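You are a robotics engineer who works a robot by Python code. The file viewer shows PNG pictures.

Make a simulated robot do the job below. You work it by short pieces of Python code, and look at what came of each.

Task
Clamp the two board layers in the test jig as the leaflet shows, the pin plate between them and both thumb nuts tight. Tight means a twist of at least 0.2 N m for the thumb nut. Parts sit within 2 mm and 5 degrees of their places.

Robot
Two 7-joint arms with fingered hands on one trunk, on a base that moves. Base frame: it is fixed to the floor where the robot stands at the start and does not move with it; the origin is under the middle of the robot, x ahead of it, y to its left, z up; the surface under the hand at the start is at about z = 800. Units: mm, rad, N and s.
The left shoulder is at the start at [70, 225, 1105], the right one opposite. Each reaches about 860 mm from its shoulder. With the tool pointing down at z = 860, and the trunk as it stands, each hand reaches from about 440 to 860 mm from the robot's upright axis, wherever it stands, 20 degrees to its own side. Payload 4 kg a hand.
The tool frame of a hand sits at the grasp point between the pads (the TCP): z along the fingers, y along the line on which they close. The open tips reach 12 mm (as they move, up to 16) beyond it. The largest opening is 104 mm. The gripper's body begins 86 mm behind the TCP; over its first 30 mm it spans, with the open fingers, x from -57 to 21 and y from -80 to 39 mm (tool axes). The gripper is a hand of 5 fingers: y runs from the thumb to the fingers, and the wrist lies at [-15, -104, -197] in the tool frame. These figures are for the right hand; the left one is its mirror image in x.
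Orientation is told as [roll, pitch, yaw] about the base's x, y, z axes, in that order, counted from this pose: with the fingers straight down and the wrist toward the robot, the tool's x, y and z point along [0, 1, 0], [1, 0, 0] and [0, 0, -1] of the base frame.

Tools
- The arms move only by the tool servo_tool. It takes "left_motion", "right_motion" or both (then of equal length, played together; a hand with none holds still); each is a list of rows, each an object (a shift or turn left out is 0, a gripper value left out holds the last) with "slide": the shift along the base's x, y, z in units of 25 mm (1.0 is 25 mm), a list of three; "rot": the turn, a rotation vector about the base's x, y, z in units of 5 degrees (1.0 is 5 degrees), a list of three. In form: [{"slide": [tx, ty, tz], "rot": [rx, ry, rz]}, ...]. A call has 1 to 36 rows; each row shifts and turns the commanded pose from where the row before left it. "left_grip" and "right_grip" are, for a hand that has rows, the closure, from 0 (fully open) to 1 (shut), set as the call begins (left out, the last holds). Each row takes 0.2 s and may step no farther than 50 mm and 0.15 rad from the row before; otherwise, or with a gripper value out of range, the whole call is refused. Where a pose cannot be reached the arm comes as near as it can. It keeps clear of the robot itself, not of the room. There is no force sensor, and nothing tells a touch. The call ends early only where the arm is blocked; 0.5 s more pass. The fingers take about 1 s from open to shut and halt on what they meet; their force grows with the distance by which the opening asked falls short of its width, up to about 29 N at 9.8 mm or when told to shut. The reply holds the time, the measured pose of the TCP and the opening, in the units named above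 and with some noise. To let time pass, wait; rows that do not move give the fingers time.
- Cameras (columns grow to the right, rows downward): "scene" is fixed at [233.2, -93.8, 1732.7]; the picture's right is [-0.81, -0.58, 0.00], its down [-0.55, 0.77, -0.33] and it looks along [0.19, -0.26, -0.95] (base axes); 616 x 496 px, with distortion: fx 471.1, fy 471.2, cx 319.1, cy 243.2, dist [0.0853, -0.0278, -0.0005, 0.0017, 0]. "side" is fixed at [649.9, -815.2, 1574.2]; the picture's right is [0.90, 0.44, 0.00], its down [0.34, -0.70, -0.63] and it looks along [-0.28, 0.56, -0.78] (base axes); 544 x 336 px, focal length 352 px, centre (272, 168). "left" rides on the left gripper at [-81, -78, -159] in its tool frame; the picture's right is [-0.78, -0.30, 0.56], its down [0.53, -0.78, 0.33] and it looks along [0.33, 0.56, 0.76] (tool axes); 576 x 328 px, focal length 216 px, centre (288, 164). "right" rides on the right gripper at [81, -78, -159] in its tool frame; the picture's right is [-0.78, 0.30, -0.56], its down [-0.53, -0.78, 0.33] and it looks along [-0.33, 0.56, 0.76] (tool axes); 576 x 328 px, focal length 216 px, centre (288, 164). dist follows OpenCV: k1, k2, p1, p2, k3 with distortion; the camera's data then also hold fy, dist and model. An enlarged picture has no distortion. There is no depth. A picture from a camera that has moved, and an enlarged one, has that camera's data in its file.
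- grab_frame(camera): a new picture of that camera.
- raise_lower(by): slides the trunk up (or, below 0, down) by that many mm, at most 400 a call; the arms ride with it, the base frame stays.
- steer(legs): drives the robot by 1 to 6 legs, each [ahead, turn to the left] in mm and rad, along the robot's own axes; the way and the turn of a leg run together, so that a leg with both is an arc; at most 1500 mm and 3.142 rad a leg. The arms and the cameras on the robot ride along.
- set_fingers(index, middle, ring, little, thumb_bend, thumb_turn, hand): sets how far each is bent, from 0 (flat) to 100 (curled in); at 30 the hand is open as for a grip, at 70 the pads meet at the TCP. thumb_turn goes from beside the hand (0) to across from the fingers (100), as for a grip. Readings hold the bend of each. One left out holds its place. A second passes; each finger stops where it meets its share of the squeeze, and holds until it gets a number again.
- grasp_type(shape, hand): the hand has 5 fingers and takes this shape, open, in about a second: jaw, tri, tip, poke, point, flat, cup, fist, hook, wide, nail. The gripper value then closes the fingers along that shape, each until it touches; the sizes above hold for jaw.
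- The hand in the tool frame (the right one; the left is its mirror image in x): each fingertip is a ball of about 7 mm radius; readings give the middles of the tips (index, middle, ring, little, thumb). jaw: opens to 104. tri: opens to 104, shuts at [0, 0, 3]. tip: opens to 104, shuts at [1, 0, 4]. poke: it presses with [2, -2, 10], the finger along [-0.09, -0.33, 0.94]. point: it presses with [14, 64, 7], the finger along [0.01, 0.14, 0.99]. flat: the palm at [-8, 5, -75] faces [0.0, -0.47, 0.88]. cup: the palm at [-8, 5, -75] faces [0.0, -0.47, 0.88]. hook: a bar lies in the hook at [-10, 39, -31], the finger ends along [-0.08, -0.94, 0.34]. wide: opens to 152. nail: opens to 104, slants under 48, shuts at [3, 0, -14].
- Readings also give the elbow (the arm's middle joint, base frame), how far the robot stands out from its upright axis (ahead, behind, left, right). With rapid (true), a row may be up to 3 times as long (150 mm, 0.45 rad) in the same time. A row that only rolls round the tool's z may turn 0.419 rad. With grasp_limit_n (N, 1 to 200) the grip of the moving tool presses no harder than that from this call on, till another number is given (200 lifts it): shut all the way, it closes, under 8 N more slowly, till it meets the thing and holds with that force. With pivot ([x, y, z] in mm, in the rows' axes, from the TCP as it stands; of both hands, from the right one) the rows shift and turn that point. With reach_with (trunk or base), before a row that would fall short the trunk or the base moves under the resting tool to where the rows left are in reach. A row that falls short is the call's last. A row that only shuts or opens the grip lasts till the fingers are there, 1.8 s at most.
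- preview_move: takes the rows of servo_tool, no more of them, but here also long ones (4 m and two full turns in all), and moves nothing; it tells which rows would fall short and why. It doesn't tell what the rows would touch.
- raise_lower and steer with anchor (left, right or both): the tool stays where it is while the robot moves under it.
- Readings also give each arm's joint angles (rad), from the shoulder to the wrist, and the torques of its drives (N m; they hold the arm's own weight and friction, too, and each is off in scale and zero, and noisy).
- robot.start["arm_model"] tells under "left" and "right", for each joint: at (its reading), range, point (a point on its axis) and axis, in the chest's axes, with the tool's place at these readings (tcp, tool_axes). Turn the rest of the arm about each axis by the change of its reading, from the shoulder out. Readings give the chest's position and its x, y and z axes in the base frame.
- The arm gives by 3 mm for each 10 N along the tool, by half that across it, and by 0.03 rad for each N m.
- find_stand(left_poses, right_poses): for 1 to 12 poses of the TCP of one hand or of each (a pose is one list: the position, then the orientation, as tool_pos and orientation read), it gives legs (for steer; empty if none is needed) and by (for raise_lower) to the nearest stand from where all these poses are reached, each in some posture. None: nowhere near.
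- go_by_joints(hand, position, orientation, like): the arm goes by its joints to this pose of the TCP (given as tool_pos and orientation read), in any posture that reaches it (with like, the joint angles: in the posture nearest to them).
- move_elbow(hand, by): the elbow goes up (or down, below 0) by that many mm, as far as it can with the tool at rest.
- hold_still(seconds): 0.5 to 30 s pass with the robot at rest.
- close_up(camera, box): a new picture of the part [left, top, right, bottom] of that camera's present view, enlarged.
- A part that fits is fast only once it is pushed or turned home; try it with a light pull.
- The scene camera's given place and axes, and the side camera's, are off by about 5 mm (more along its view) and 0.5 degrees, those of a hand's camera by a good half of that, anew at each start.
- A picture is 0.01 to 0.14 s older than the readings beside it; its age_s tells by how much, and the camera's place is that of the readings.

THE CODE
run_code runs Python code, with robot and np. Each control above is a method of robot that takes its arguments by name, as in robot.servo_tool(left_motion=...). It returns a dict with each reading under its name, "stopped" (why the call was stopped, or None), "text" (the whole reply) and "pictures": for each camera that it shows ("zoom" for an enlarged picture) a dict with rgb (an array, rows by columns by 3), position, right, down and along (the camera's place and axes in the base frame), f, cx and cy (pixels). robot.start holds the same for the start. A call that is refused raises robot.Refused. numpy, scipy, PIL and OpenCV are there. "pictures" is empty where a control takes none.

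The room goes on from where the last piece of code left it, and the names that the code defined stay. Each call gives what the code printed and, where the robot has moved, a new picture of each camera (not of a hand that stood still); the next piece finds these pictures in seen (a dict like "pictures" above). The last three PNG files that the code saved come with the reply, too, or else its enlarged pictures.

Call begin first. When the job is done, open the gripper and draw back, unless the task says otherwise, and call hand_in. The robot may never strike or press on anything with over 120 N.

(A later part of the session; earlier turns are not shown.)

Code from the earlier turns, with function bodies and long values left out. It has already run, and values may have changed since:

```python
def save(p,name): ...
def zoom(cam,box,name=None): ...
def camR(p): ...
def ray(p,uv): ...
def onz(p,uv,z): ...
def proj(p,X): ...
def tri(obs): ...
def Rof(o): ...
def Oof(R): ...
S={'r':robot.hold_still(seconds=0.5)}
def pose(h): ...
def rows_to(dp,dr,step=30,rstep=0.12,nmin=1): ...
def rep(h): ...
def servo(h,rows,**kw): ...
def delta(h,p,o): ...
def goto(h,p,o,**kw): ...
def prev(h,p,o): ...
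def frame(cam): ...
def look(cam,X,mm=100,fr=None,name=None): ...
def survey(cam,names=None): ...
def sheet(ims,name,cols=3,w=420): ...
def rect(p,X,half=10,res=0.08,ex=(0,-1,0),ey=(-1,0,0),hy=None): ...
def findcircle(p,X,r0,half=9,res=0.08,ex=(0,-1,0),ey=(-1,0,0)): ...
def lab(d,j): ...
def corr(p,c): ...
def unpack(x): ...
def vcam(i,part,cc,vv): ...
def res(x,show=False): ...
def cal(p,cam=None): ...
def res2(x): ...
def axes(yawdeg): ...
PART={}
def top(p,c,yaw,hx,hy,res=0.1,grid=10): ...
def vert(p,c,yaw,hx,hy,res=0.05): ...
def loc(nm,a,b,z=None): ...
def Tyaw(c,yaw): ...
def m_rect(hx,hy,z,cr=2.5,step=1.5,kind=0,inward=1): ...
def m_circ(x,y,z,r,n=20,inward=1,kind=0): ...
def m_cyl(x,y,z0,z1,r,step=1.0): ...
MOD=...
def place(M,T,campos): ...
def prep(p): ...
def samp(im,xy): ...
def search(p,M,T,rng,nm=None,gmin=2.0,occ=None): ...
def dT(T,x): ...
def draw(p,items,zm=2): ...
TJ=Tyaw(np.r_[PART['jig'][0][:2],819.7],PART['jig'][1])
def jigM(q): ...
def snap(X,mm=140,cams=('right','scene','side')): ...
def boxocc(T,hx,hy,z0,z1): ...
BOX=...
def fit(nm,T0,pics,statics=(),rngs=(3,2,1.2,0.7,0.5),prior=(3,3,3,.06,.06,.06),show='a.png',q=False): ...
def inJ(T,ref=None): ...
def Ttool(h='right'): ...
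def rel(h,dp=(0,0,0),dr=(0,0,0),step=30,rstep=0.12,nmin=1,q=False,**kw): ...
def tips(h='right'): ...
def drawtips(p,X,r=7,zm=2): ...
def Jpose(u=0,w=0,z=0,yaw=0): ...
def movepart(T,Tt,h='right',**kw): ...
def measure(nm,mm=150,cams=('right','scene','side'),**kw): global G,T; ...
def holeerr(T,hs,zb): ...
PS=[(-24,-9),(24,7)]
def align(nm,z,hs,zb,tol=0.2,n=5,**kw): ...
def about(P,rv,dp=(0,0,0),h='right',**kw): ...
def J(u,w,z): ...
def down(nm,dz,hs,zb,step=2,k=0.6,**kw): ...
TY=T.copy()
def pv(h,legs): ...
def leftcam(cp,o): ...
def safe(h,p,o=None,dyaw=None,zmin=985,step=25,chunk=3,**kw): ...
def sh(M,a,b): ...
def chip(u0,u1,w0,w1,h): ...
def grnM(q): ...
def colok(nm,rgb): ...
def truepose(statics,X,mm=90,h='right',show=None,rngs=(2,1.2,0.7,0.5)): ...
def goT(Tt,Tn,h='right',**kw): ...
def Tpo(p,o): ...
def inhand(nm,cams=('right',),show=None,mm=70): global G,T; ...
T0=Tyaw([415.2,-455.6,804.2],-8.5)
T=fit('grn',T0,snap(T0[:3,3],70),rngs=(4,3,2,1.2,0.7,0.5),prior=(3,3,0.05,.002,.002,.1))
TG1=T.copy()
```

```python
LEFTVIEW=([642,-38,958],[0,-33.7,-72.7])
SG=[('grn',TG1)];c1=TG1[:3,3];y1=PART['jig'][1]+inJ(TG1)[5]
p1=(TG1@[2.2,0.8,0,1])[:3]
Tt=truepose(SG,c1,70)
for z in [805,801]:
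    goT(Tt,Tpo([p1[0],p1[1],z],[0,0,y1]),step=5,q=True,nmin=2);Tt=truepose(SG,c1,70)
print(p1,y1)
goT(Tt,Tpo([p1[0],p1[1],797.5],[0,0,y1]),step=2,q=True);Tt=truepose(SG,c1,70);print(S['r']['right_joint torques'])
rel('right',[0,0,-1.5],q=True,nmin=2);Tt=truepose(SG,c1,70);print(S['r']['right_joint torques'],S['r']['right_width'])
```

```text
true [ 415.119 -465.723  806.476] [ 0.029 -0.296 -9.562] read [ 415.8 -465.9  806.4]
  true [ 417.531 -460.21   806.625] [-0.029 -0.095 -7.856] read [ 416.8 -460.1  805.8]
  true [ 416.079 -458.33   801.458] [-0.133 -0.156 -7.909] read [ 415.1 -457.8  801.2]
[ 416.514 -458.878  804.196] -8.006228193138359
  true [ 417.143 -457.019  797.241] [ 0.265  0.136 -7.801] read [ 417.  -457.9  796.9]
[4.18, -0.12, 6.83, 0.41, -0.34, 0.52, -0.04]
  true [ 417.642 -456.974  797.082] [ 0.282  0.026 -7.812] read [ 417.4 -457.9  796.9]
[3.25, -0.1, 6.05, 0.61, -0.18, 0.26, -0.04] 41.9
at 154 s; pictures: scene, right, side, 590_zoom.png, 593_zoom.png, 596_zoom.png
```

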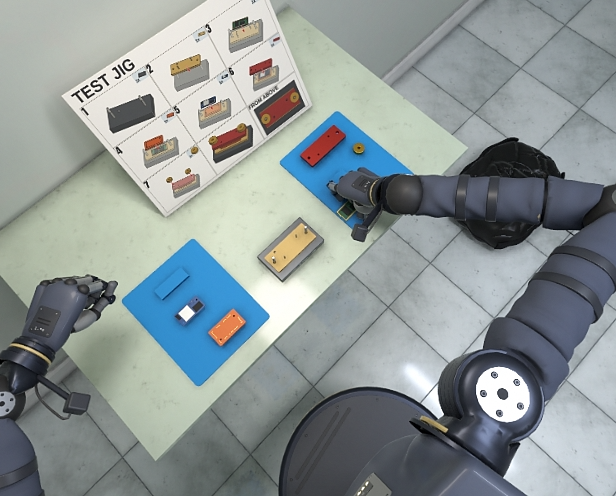

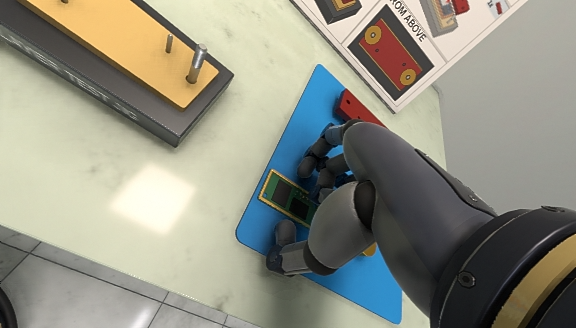

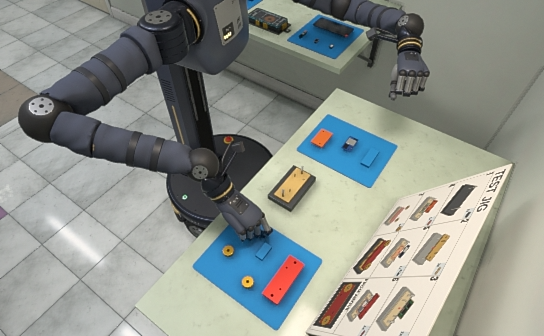

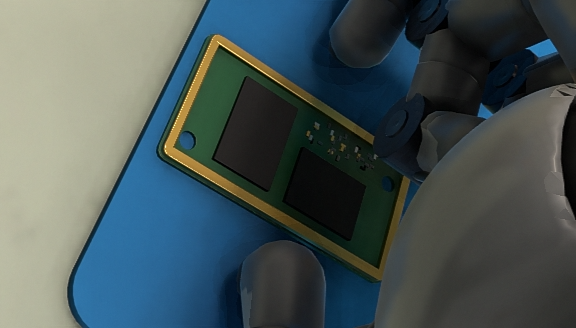

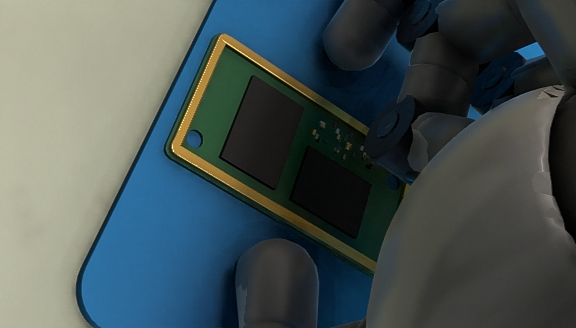

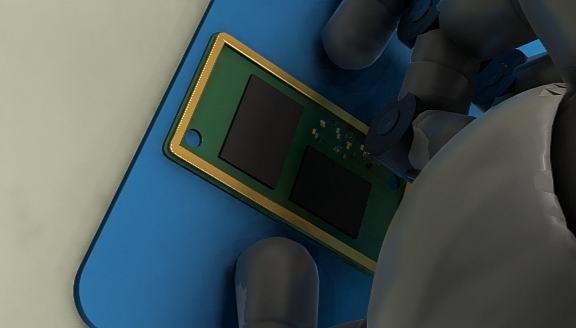

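```python
rel('right',[-0.8,-1.5,-0.8],q=True,nmin=2);Tt=truepose(SG,c1,70)
r=rel('right',right_grip=1.0,grasp_limit_n=5);print(r['right_fingertips'])
G=np.linalg.inv(Ttool())@TG1
r=rel('right',[0,0,24],step=8)
inhand('grn',('right','scene','left'),show='a.png')
```

```text
true [ 416.044 -459.082  798.052] [ 0.021  0.034 -8.01 ] read [ 416.7 -458.5  797.4]
right [416.5, -460.3, 795.3] [ 0.06 -0.06 -8.25] w 24.5 q [1.583, 1.744, -1.946, 2.103, 0.909, -0.742, 0.798] stop None t 156.6
   meas-cmd [0.305 0.627 2.474] [ 0.061 -0.418  0.097]
[[2.9, 18.5, -13.6], [-8.8, -3.7, -47.4], [-25.3, -6.4, -55.4], [-35.8, -8.5, -61.8], [1.8, -22.3, -15.2]]
right [415.6, -459.7, 817.5] [-0.06  0.29 -8.14] w 23.2 q [1.595, 1.768, -1.881, 2.126, 0.988, -0.805, 0.737] stop None t 157.7
   meas-cmd [-0.595  1.227  0.674] [-0.002 -0.061  0.212]
  G [ 3.004 -1.019 -6.572] [-1.401 -4.1    0.745] w 23.2 [2.6, 19.3, -13.0] [1.9, -21.8, -14.1]
at 158 s; pictures: scene, right, side, a.png
```

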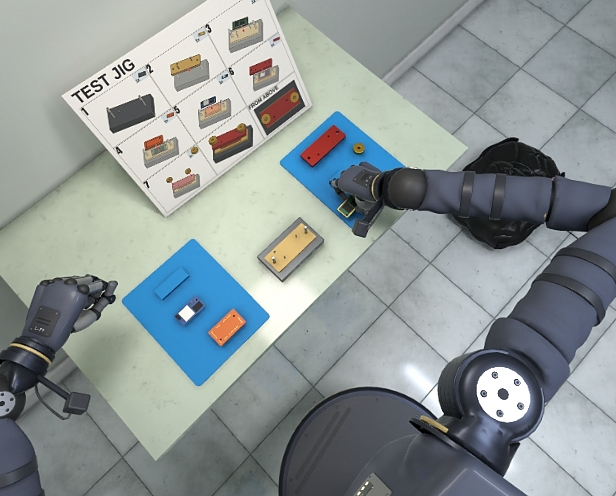

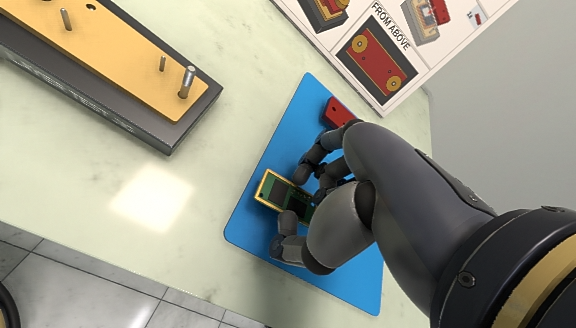

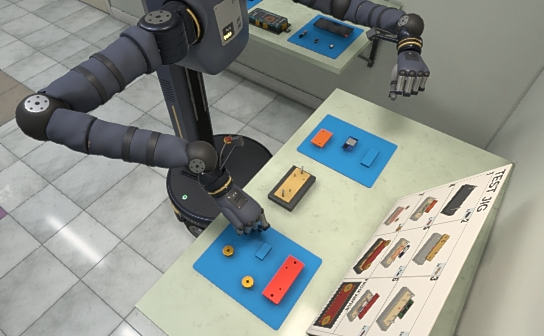

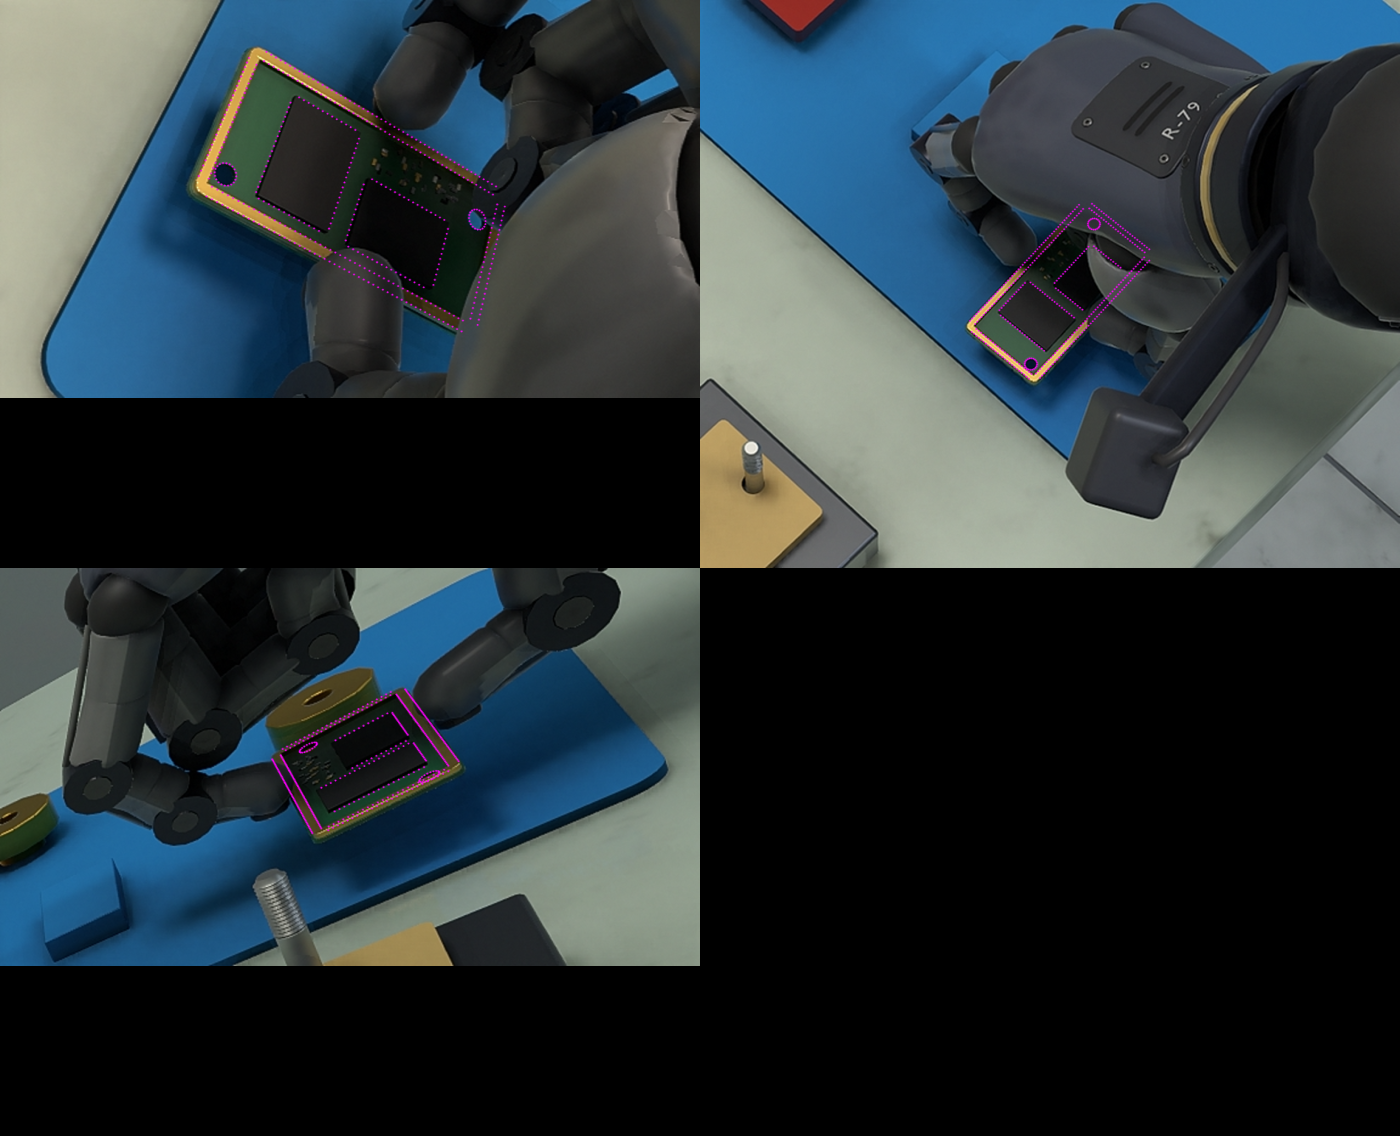

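```python
MOD['yelS']=np.vstack([m_rect(54,22,0),m_circ(-30,15,0,2.4)])
_c2=colok
def colok(nm,rgb): return _c2('yel' if nm=='yelS' else nm,rgb)
BOX['yelS']=(1,1,-7,-6)
Ty=fit('yelS',TY,snap(J(0,0,10),130,('scene','side','left','right')),[('jig',TJ)],rngs=(1.5,1,0.6,0.4),show='b.png');print(inJ(Ty))
a=inJ(Ty);TY=Jpose(a[0],a[1],6.1,a[5]);PO=a.copy()
ST=[('jig',TJ),('yelS',TY)]
def Ypose(z): return Jpose(PO[0],PO[1],z,PO[5])
def holeerr(T,hs,zb):
    ref=Ypose(0) if hs is PS else TJ
    return np.array([(np.linalg.inv(ref)@T@[a,b,zb,1])[:3]-[a,b,0] for a,b in hs])
rel('right',[0,0,58],step=15,q=True)
movepart(Ttool()@G,Ypose(62),step=25)
movepart(Ttool()@G,Ypose(38),step=8)
CAMS=('right','scene','left')
measure('grn',mm=110,cams=CAMS,prior=(3,3,3,.1,.1,.1));print(holeerr(T,PS,-1).ravel())
```

```text
fit scene:205/208(0.04) scene*:133/140(0.05) side:205/210(0.04) side*:196/199(0.03) left:203/207(0.03) left*:140/211(0.07) right:159/162(0.03) right*:116/118(0.03)
 sd [0.015 0.03  0.038 0.047 0.084 0.024] cam shifts [('left', array([-0.13, -0.43,  0.51])), ('right', array([-0.26,  0.26,  0.46]))]
[-0.466  0.255  6.117 -0.299  0.019 -0.035]
right [464.2, -305.9, 873.1] [  4.41  -1.43 -10.03] w 23.3 q [1.573, 1.396, -1.721, 2.299, 0.857, -1.127, 1.283] stop None t 161.0
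   meas-cmd [-0.027  2.749  1.218] [ 0.273 -0.187  0.49 ]
right [463.6, -309.1, 850.5] [  3.95  -1.03 -10.49] w 23.6 q [1.52, 1.389, -1.745, 2.285, 0.787, -1.096, 1.321] stop None t 161.9
   meas-cmd [-0.459  1.27   0.762] [0.182 0.178 0.303]
 fit right:288/321(0.04) right*:43/44(0.05) right*:111/113(0.02) scene:210/216(0.05) scene*:58/77(0.03) scene*:86/92(0.08) left:181/331(0.12) left*:109/153(0.07) left*:187/187(0.03)
 sd [0.027 0.037 0.057 0.097 0.172 0.063] cam shifts [('left', array([-0.09, -0.15,  0.88])), ('right', array([-1.26, -0.21,  0.2 ]))]
 in jig [ 1.317  0.03  38.71   0.275 -4.342  0.608]
[ 2.031 -0.483 35.855  1.708  0.045 39.561]
at 162 s; pictures: scene, right, side, b.png, a.png
```

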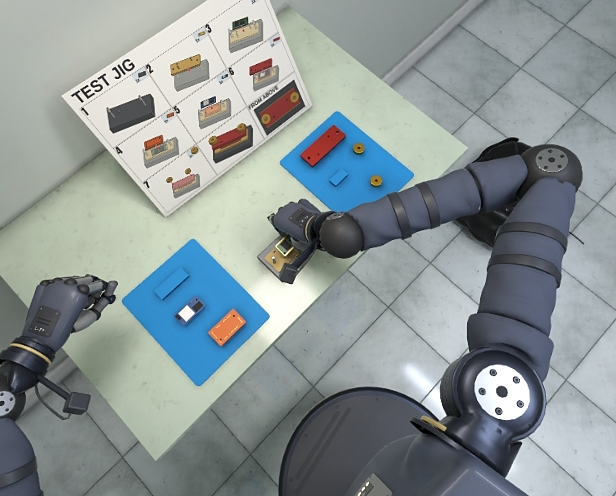

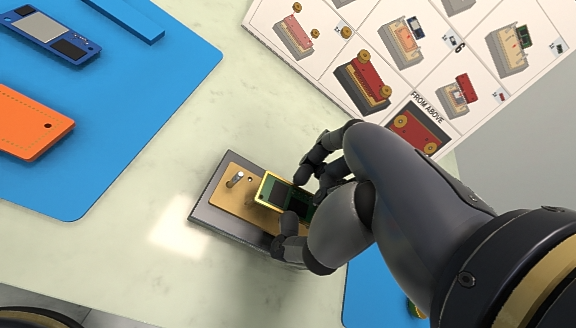

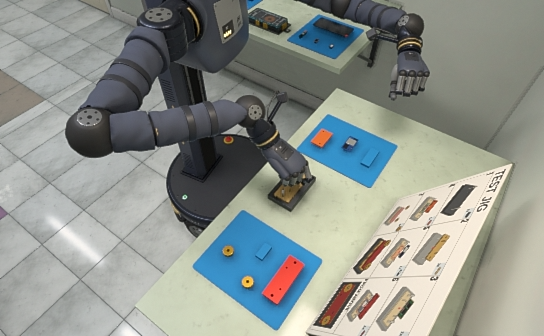

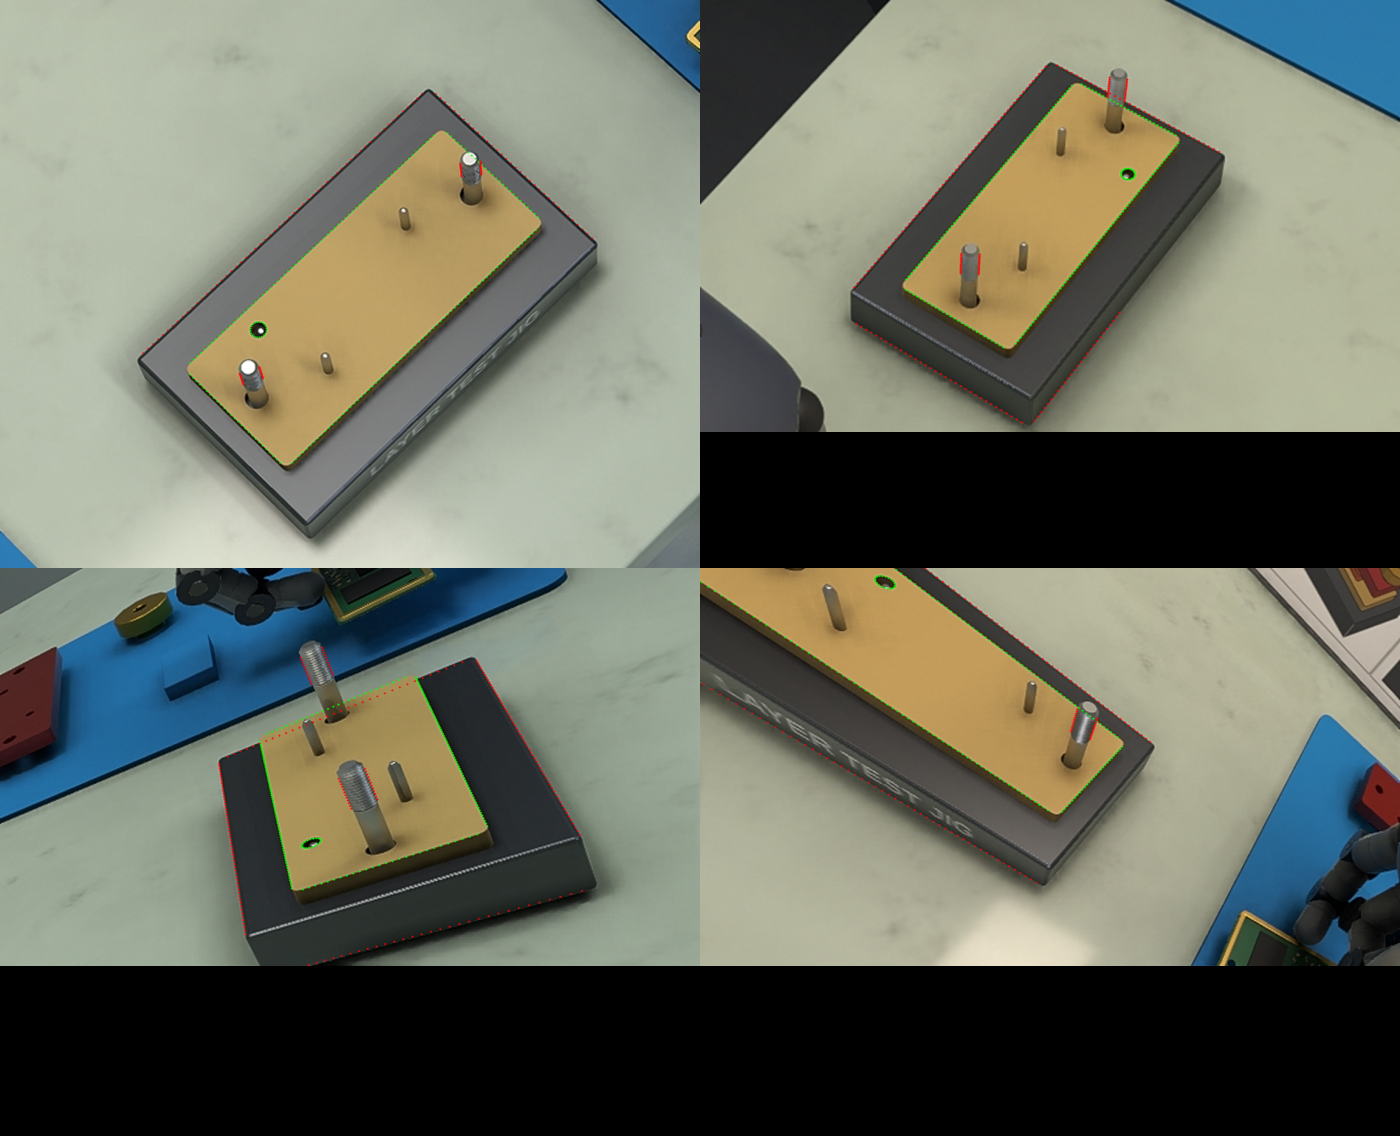

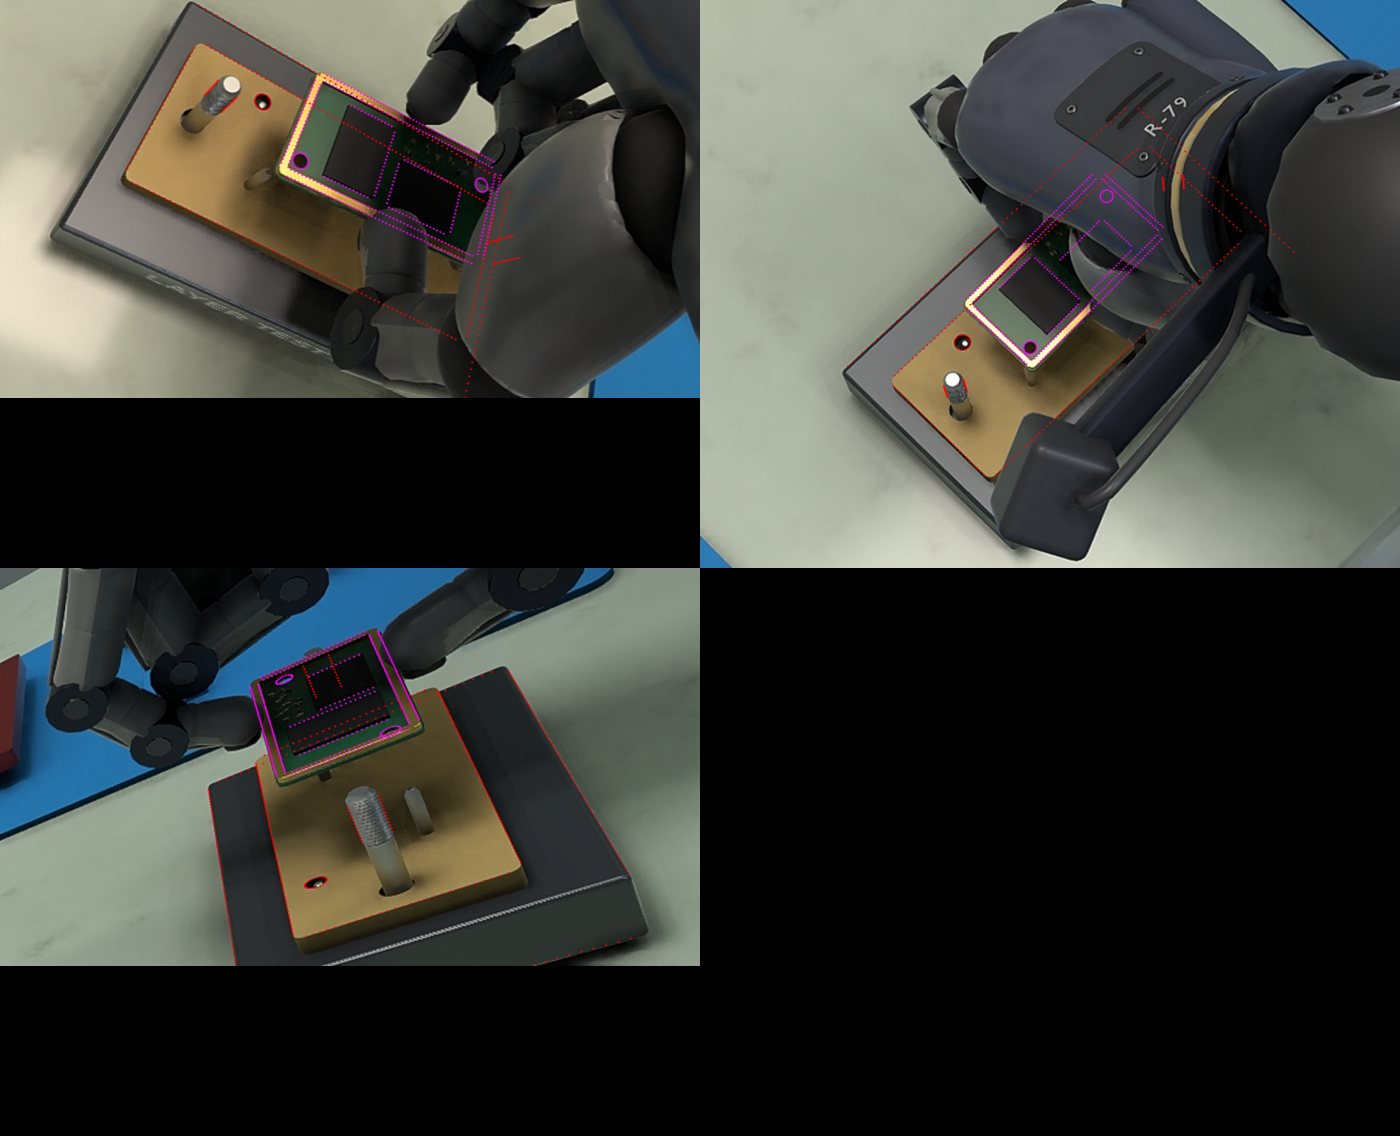

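```python
def hstep(nm,hs,zb,dz=0,zlow=None,k=1.0,step=3,use=(0,1),**kw):
    e=holeerr(T,hs,zb);H=np.array(hs,float)
    if zlow is not None: dz=zlow-e[:,2].min()
    cen=H.mean(0);d=H-cen
    th=-(d[:,0]*e[:,1]-d[:,1]*e[:,0]).sum()/(d*d).sum();t=-e[:,:2].mean(0)
    P=(T@[cen[0],cen[1],0,1])[:3]
    about(P,[0,0,k*np.degrees(th)],[k*t[0],k*t[1],dz],q=True,step=step,nmin=2)
    measure(nm,q=True,**kw);e=holeerr(T,hs,zb);print('   holes',e.ravel(),'w',S['r']['right_width'],'tcp z',round(Ttool()[2,3]-TJ[2,3],1))
    return e
KW=dict(mm=110,cams=CAMS,prior=(3,3,3,.1,.1,.1))
hstep('grn',PS,-1,zlow=27,**KW)
for i in range(4):
    e=hstep('grn',PS,-1,zlow=22.8,k=0.7,**KW)
    if np.linalg.norm(e[:,:2],axis=1).max()<0.35: break
sheet(snap(J(15,5,35),90,('left','side')),'b.png',cols=2,w=700)
```

```text
in jig [-0.263  0.329 30.381  0.105 -4.493  0.206]
   holes [ 0.394 -0.023 27.489  0.178  0.175 31.276] w 23.6 tcp z 21.7
 in jig [ 0.117  0.121 25.573  0.318 -4.406 -0.707]
   holes [ 0.629  0.158 22.679  0.668 -0.416 26.462] w 23.6 tcp z 19.6
 in jig [-1.422  0.297 24.974  0.349 -4.473 -0.254]
   holes [-0.837  0.145 22.049 -0.926 -0.05  25.892] w 23.6 tcp z 18.5
 in jig [-1.003  0.31  25.428  0.235 -4.523 -0.18 ]
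   holes [-0.405  0.124 22.5   -0.517 -0.006 26.353] w 23.6 tcp z 19.4
 in jig [ 0.567  0.95  26.62   0.364 -4.36  -0.245]
   holes [ 1.147  0.796 23.74   1.063  0.607 27.492] w 23.6 tcp z 19.5
at 166 s; pictures: scene, right, side, a.png, b.png
```

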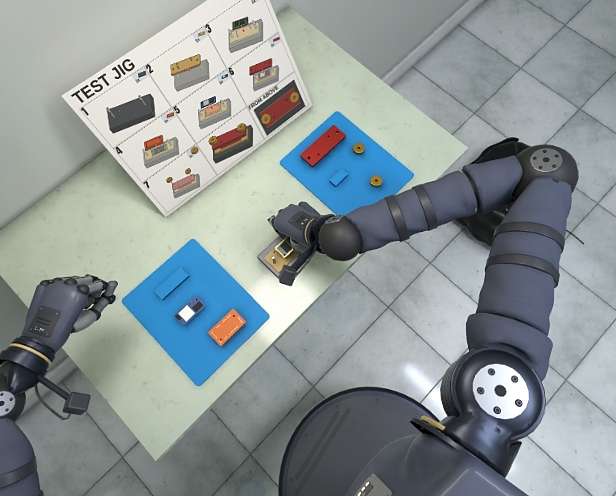

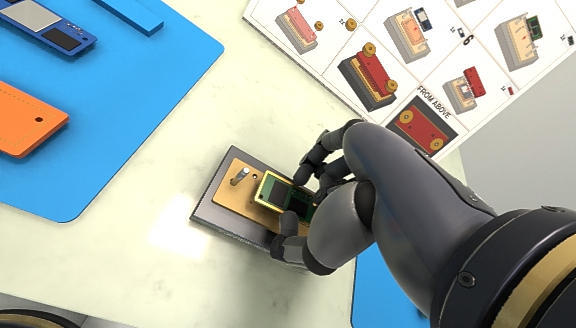

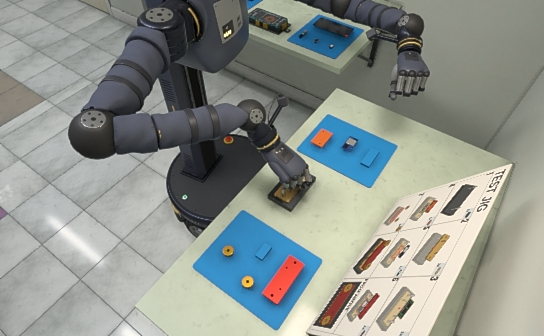

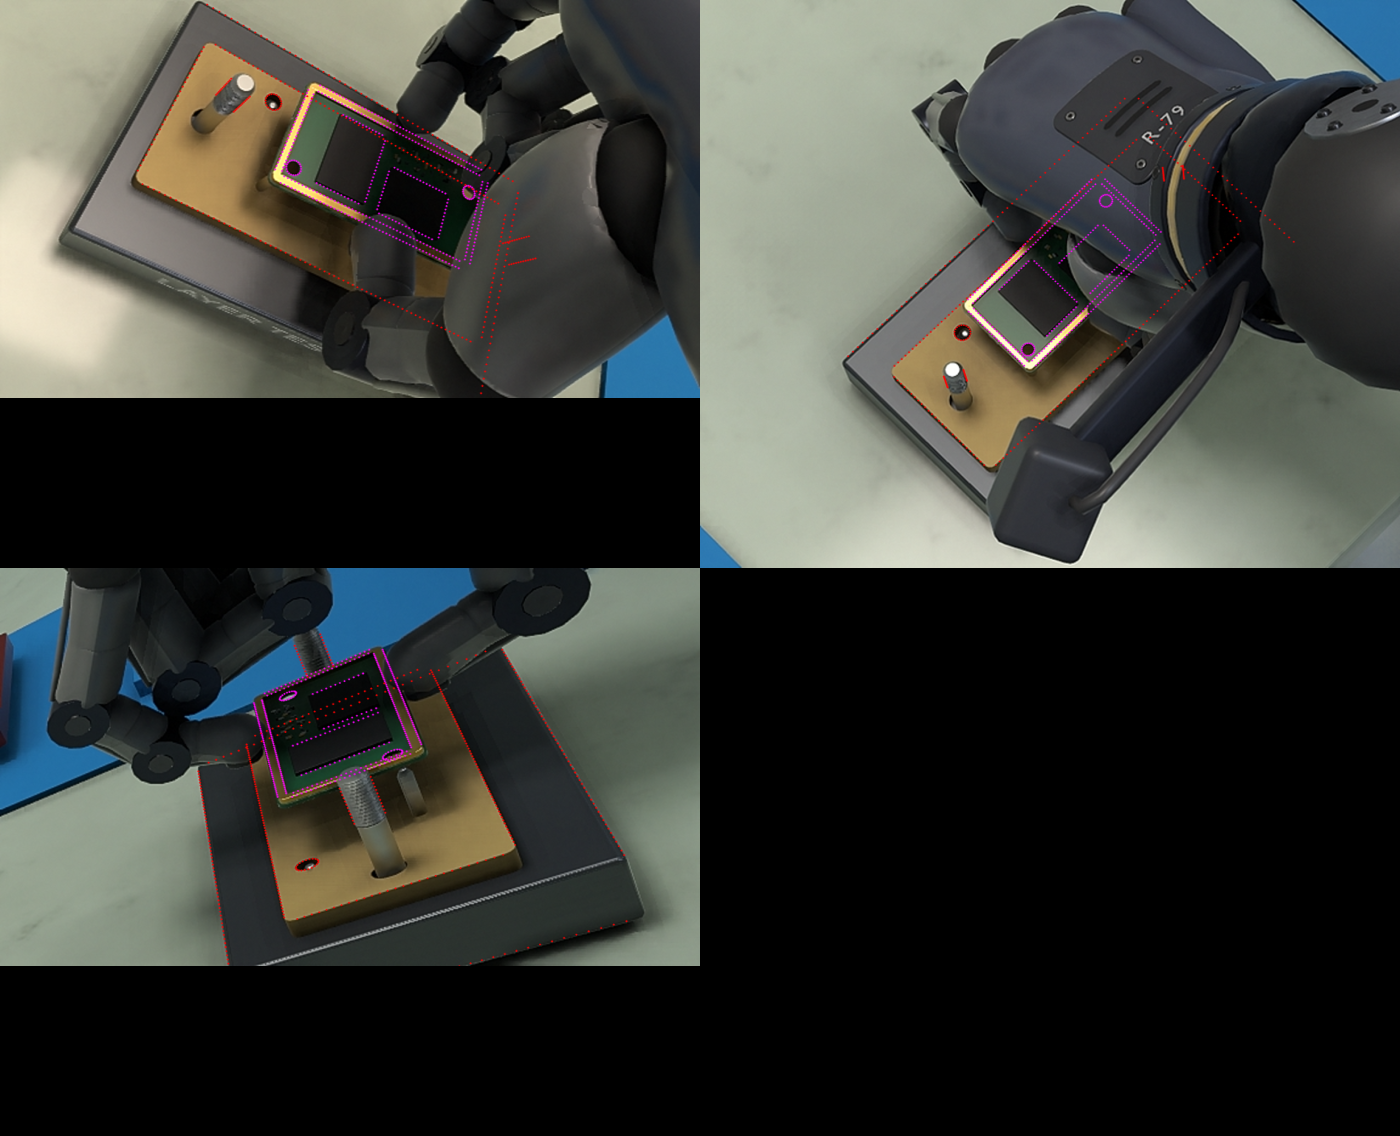

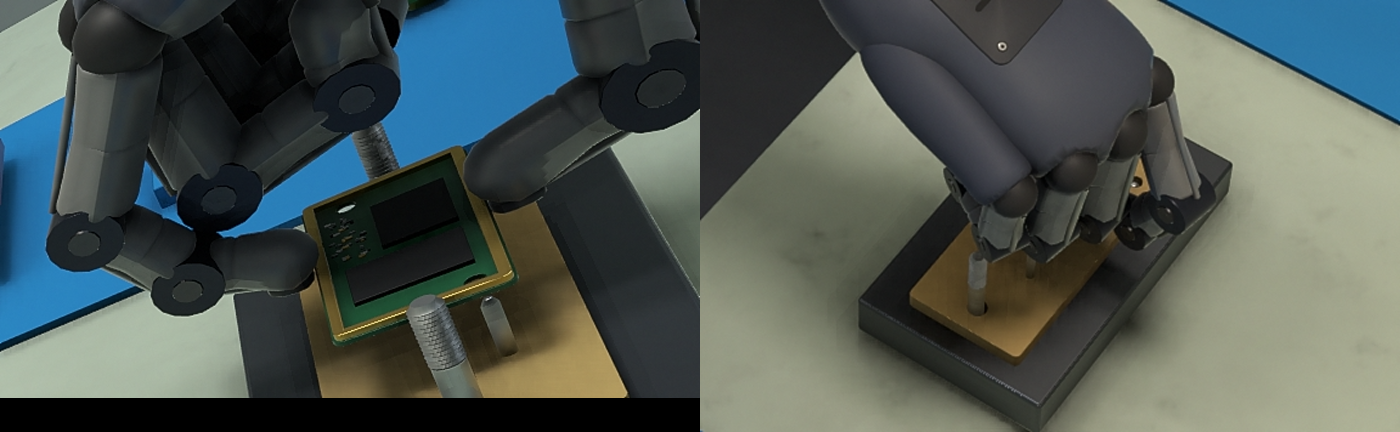

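```python
def st():
    r=S['r'];return f"{r['right_joint angles']} chest {r['chest position']} elbow {r['right_elbow']} tcp {r['right_tool_pos']}"
KQ=dict(KW,show=None,rngs=(2.5,1.2,0.6))
for d in [[0,0,0],[0,0,0],[0,0,0],[-0.4,0,0],[-0.4,0,0],[-0.4,0,0],[0,-0.4,0],[0,-0.4,0]]:
    rel('right',TJ[:3,:3]@d,q=True,nmin=2);print(d,st());measure('grn',q=True,**KQ)
```

```text
[0, 0, 0] [1.487, 1.377, -1.754, 2.274, 0.744, -1.084, 1.354] chest [1.0, -0.2, 1106.2] elbow [150.9, -543.5, 1094.9] tcp [464.2, -307.9, 839.1]
 in jig [-0.13   0.598 26.759  0.478 -4.275 -2.966]
[0, 0, 0] [1.487, 1.377, -1.754, 2.274, 0.744, -1.084, 1.354] chest [1.0, -0.1, 1106.2] elbow [150.9, -543.5, 1094.9] tcp [464.2, -307.8, 839.1]
 in jig [-0.189  0.601 26.658  0.503 -4.374 -2.958]
[0, 0, 0] [1.487, 1.375, -1.754, 2.274, 0.744, -1.084, 1.354] chest [1.0, -0.1, 1106.2] elbow [152.1, -543.1, 1097.1] tcp [464.2, -307.7, 839.1]
 in jig [-0.24   0.602 26.683  0.457 -4.334 -2.943]
[-0.4, 0, 0] [1.485, 1.375, -1.754, 2.278, 0.742, -1.084, 1.358] chest [1.0, -0.1, 1106.2] elbow [152.1, -543.1, 1097.1] tcp [463.8, -307.0, 839.7]
 in jig [-0.518  0.325 26.648  0.509 -4.329 -3.001]
[-0.4, 0, 0] [1.485, 1.374, -1.754, 2.279, 0.74, -1.086, 1.361] chest [1.0, -0.1, 1106.2] elbow [152.1, -543.1, 1097.1] tcp [463.0, -306.4, 837.8]
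 in jig [-0.765 -0.274 26.395  0.501 -4.427 -1.014]
[-0.4, 0, 0] [1.484, 1.374, -1.754, 2.279, 0.74, -1.087, 1.361] chest [1.0, -0.1, 1106.2] elbow [152.1, -543.1, 1097.1] tcp [463.0, -306.4, 837.7]
 in jig [-0.87  -0.604 26.222  0.463 -4.545 -0.305]
[0, -0.4, 0] [1.484, 1.374, -1.754, 2.278, 0.738, -1.086, 1.361] chest [1.0, -0.1, 1106.2] elbow [152.1, -543.1, 1097.1] tcp [463.1, -306.5, 837.5]
 in jig [-0.801 -0.461 26.012  0.459 -4.578 -0.324]
[0, -0.4, 0] [1.484, 1.374, -1.754, 2.278, 0.738, -1.086, 1.361] chest [1.0, -0.1, 1106.2] elbow [152.1, -543.1, 1097.1] tcp [463.1, -306.5, 837.5]
 in jig [-0.83  -0.478 26.037  0.464 -4.568 -0.345]
at 170 s; pictures: scene, side, 719_zoom.png, 721_zoom.png, 723_zoom.png
```

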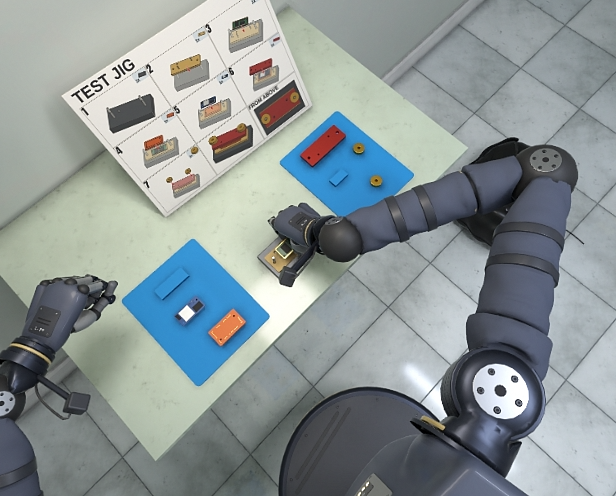

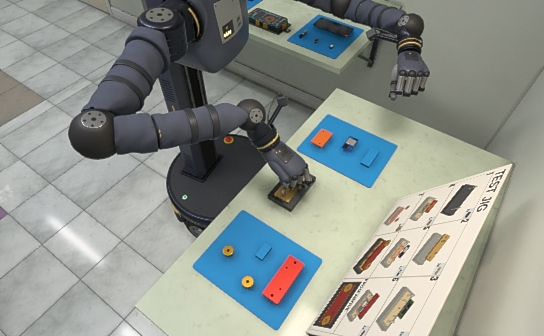

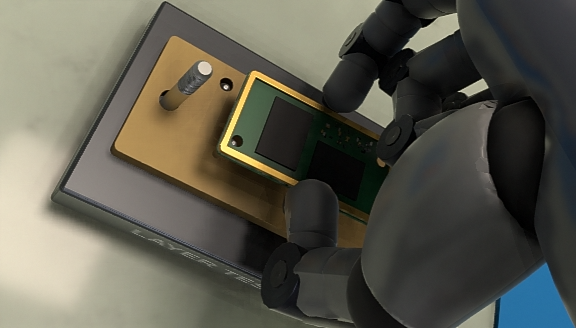

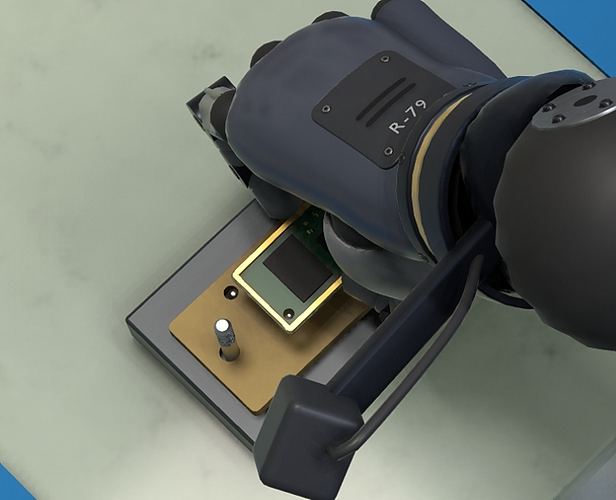

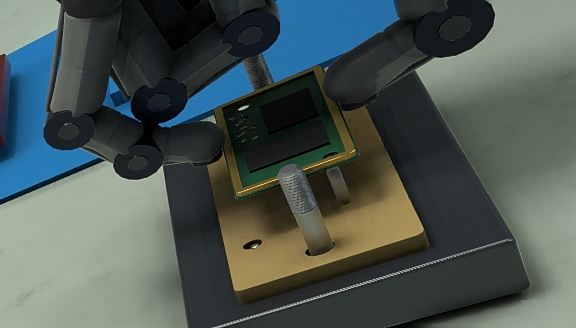

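```python
print(holeerr(T,PS,-1).ravel())
rel('right',TJ[:3,:3]@[0.3,1.3,-1.5],q=True,nmin=2);measure('grn',q=True,**KQ);print(holeerr(T,PS,-1).ravel())
for i in range(3):
    e=holeerr(T,PS,-1)
    if np.linalg.norm(e[:,:2],axis=1).max()>1.0: print('off');break
    e=hstep('grn',PS,-1,dz=-2,k=0.6,**KW)
```

```text
[-0.253 -0.587 23.054 -0.325 -0.863 27.009]
 in jig [ 0.028  0.575 24.717  0.49  -4.678 -0.379]
[ 0.605  0.481 21.685  0.535  0.175 25.739]
 in jig [-1.258 -0.291 23.108  0.919 -4.615  0.034]
   holes [-0.617 -0.542 20.036 -0.802 -0.518 24.155] w 23.7 tcp z 17.5
 in jig [-0.815 -0.498 21.026  2.391 -1.494 -0.104]
   holes [-0.32  -0.662 19.027 -0.326 -0.76  20.944] w 23.7 tcp z 14.1
 in jig [-0.384  0.256 18.568  2.463 -3.724  0.053]
   holes [ 0.224  0.049 15.626  0.076  0.04  19.43 ] w 23.7 tcp z 11.4
at 173 s; pictures: scene, right, side, a.png
```

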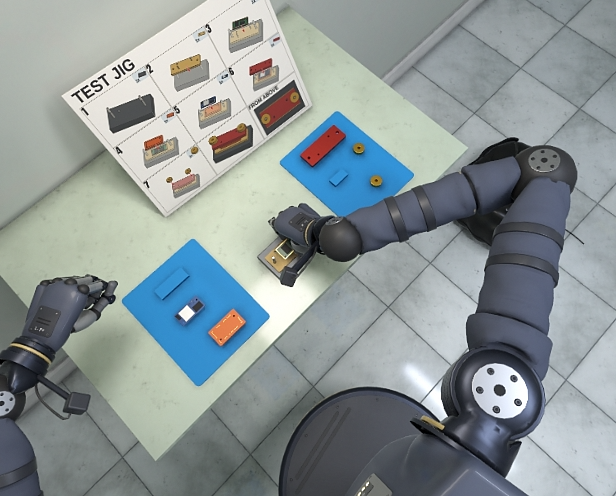

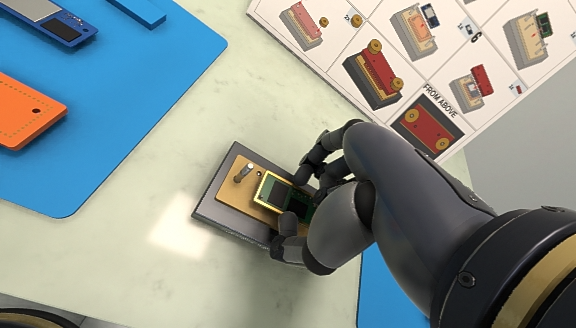

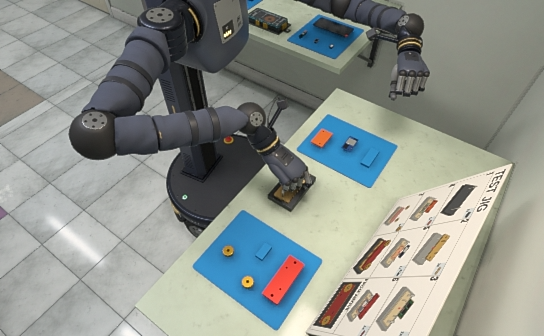

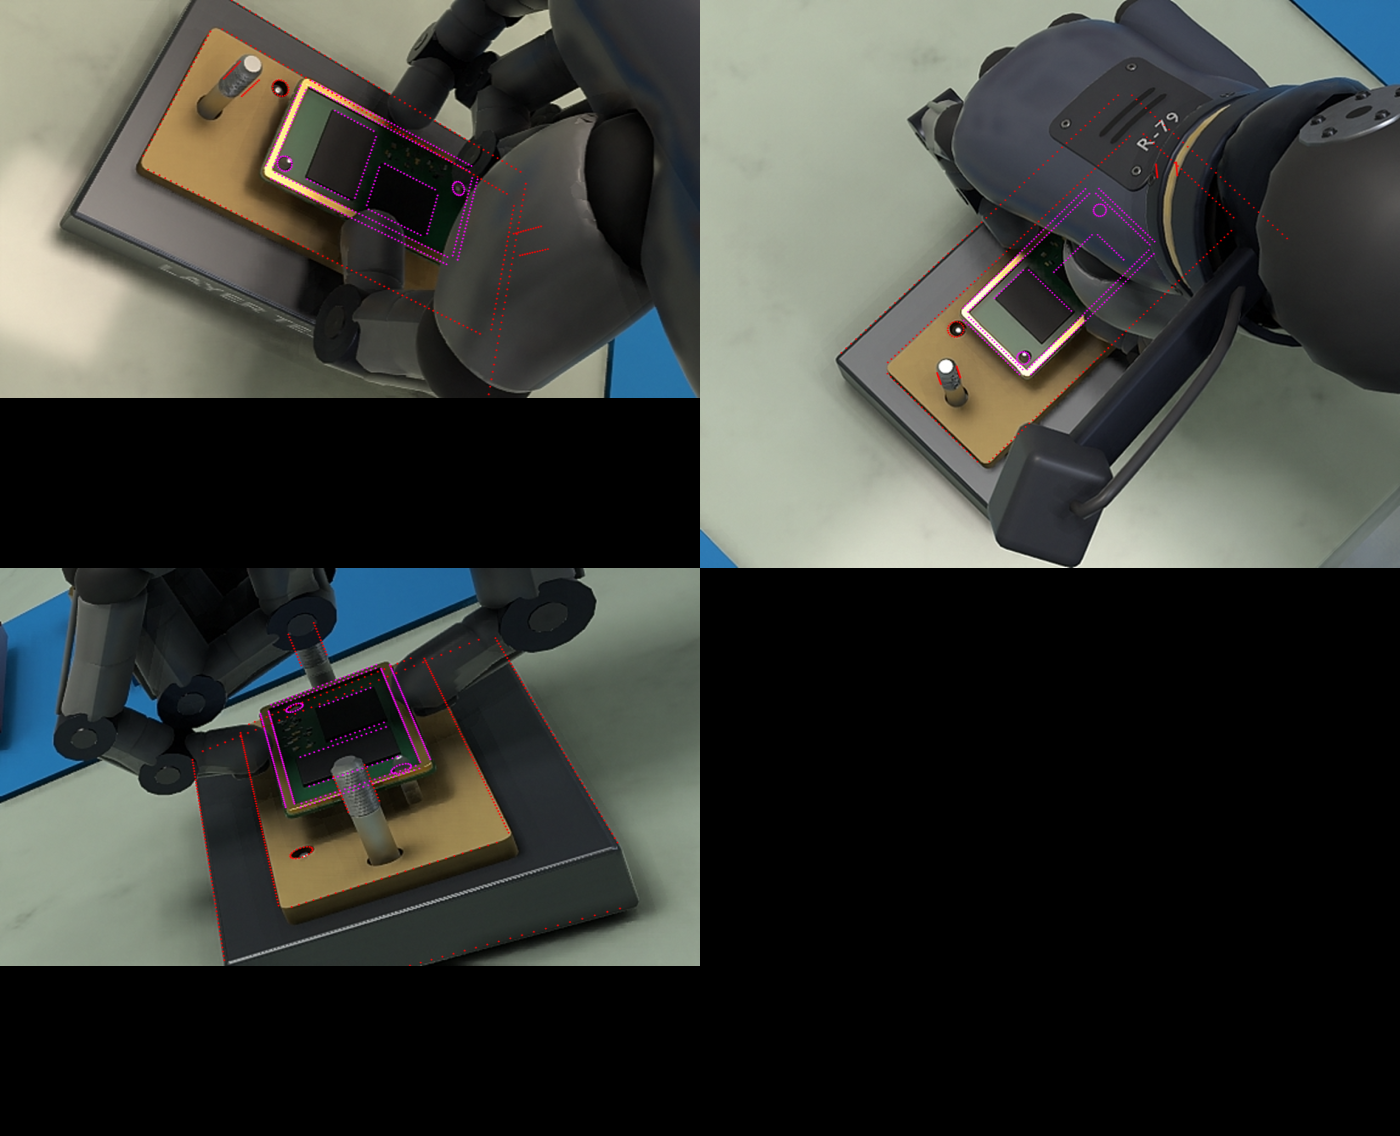

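```python
for i in range(2):
    e=hstep('grn',PS,-1,dz=-2.5,k=0.3,**KW);print(S['r']['right_joint torques'],S['r']['right_fingertips'])
sheet(snap(J(15,5,25),90,('left','side')),'b.png',cols=2,w=700)
```

```text
in jig [-0.45   0.866 16.824  1.324 -1.163 -0.49 ]
   holes [-0.027  0.833 15.131  0.084  0.436 16.472] w 24.3 tcp z 9.9
[8.95, 1.17, 7.06, 0.38, -0.78, 0.37, 0.03] [[3.5, 18.9, -13.1], [-8.4, -3.2, -56.8], [-25.0, -5.3, -63.9], [-37.7, -6.1, -69.8], [2.0, -23.2, -13.7]]
 in jig [-0.578  0.856 14.887  0.354  1.173 -0.036]
   holes [-0.128  0.606 14.323 -0.137  0.607 13.439] w 23.7 tcp z 5.6
[8.56, 1.2, 6.84, 0.11, -0.8, 0.3, 0.03] [[3.5, 18.9, -13.1], [-8.4, -3.2, -56.8], [-25.0, -5.3, -63.9], [-37.7, -6.1, -69.8], [2.4, -20.6, -14.8]]
at 174 s; pictures: scene, right, side, a.png, b.png
```

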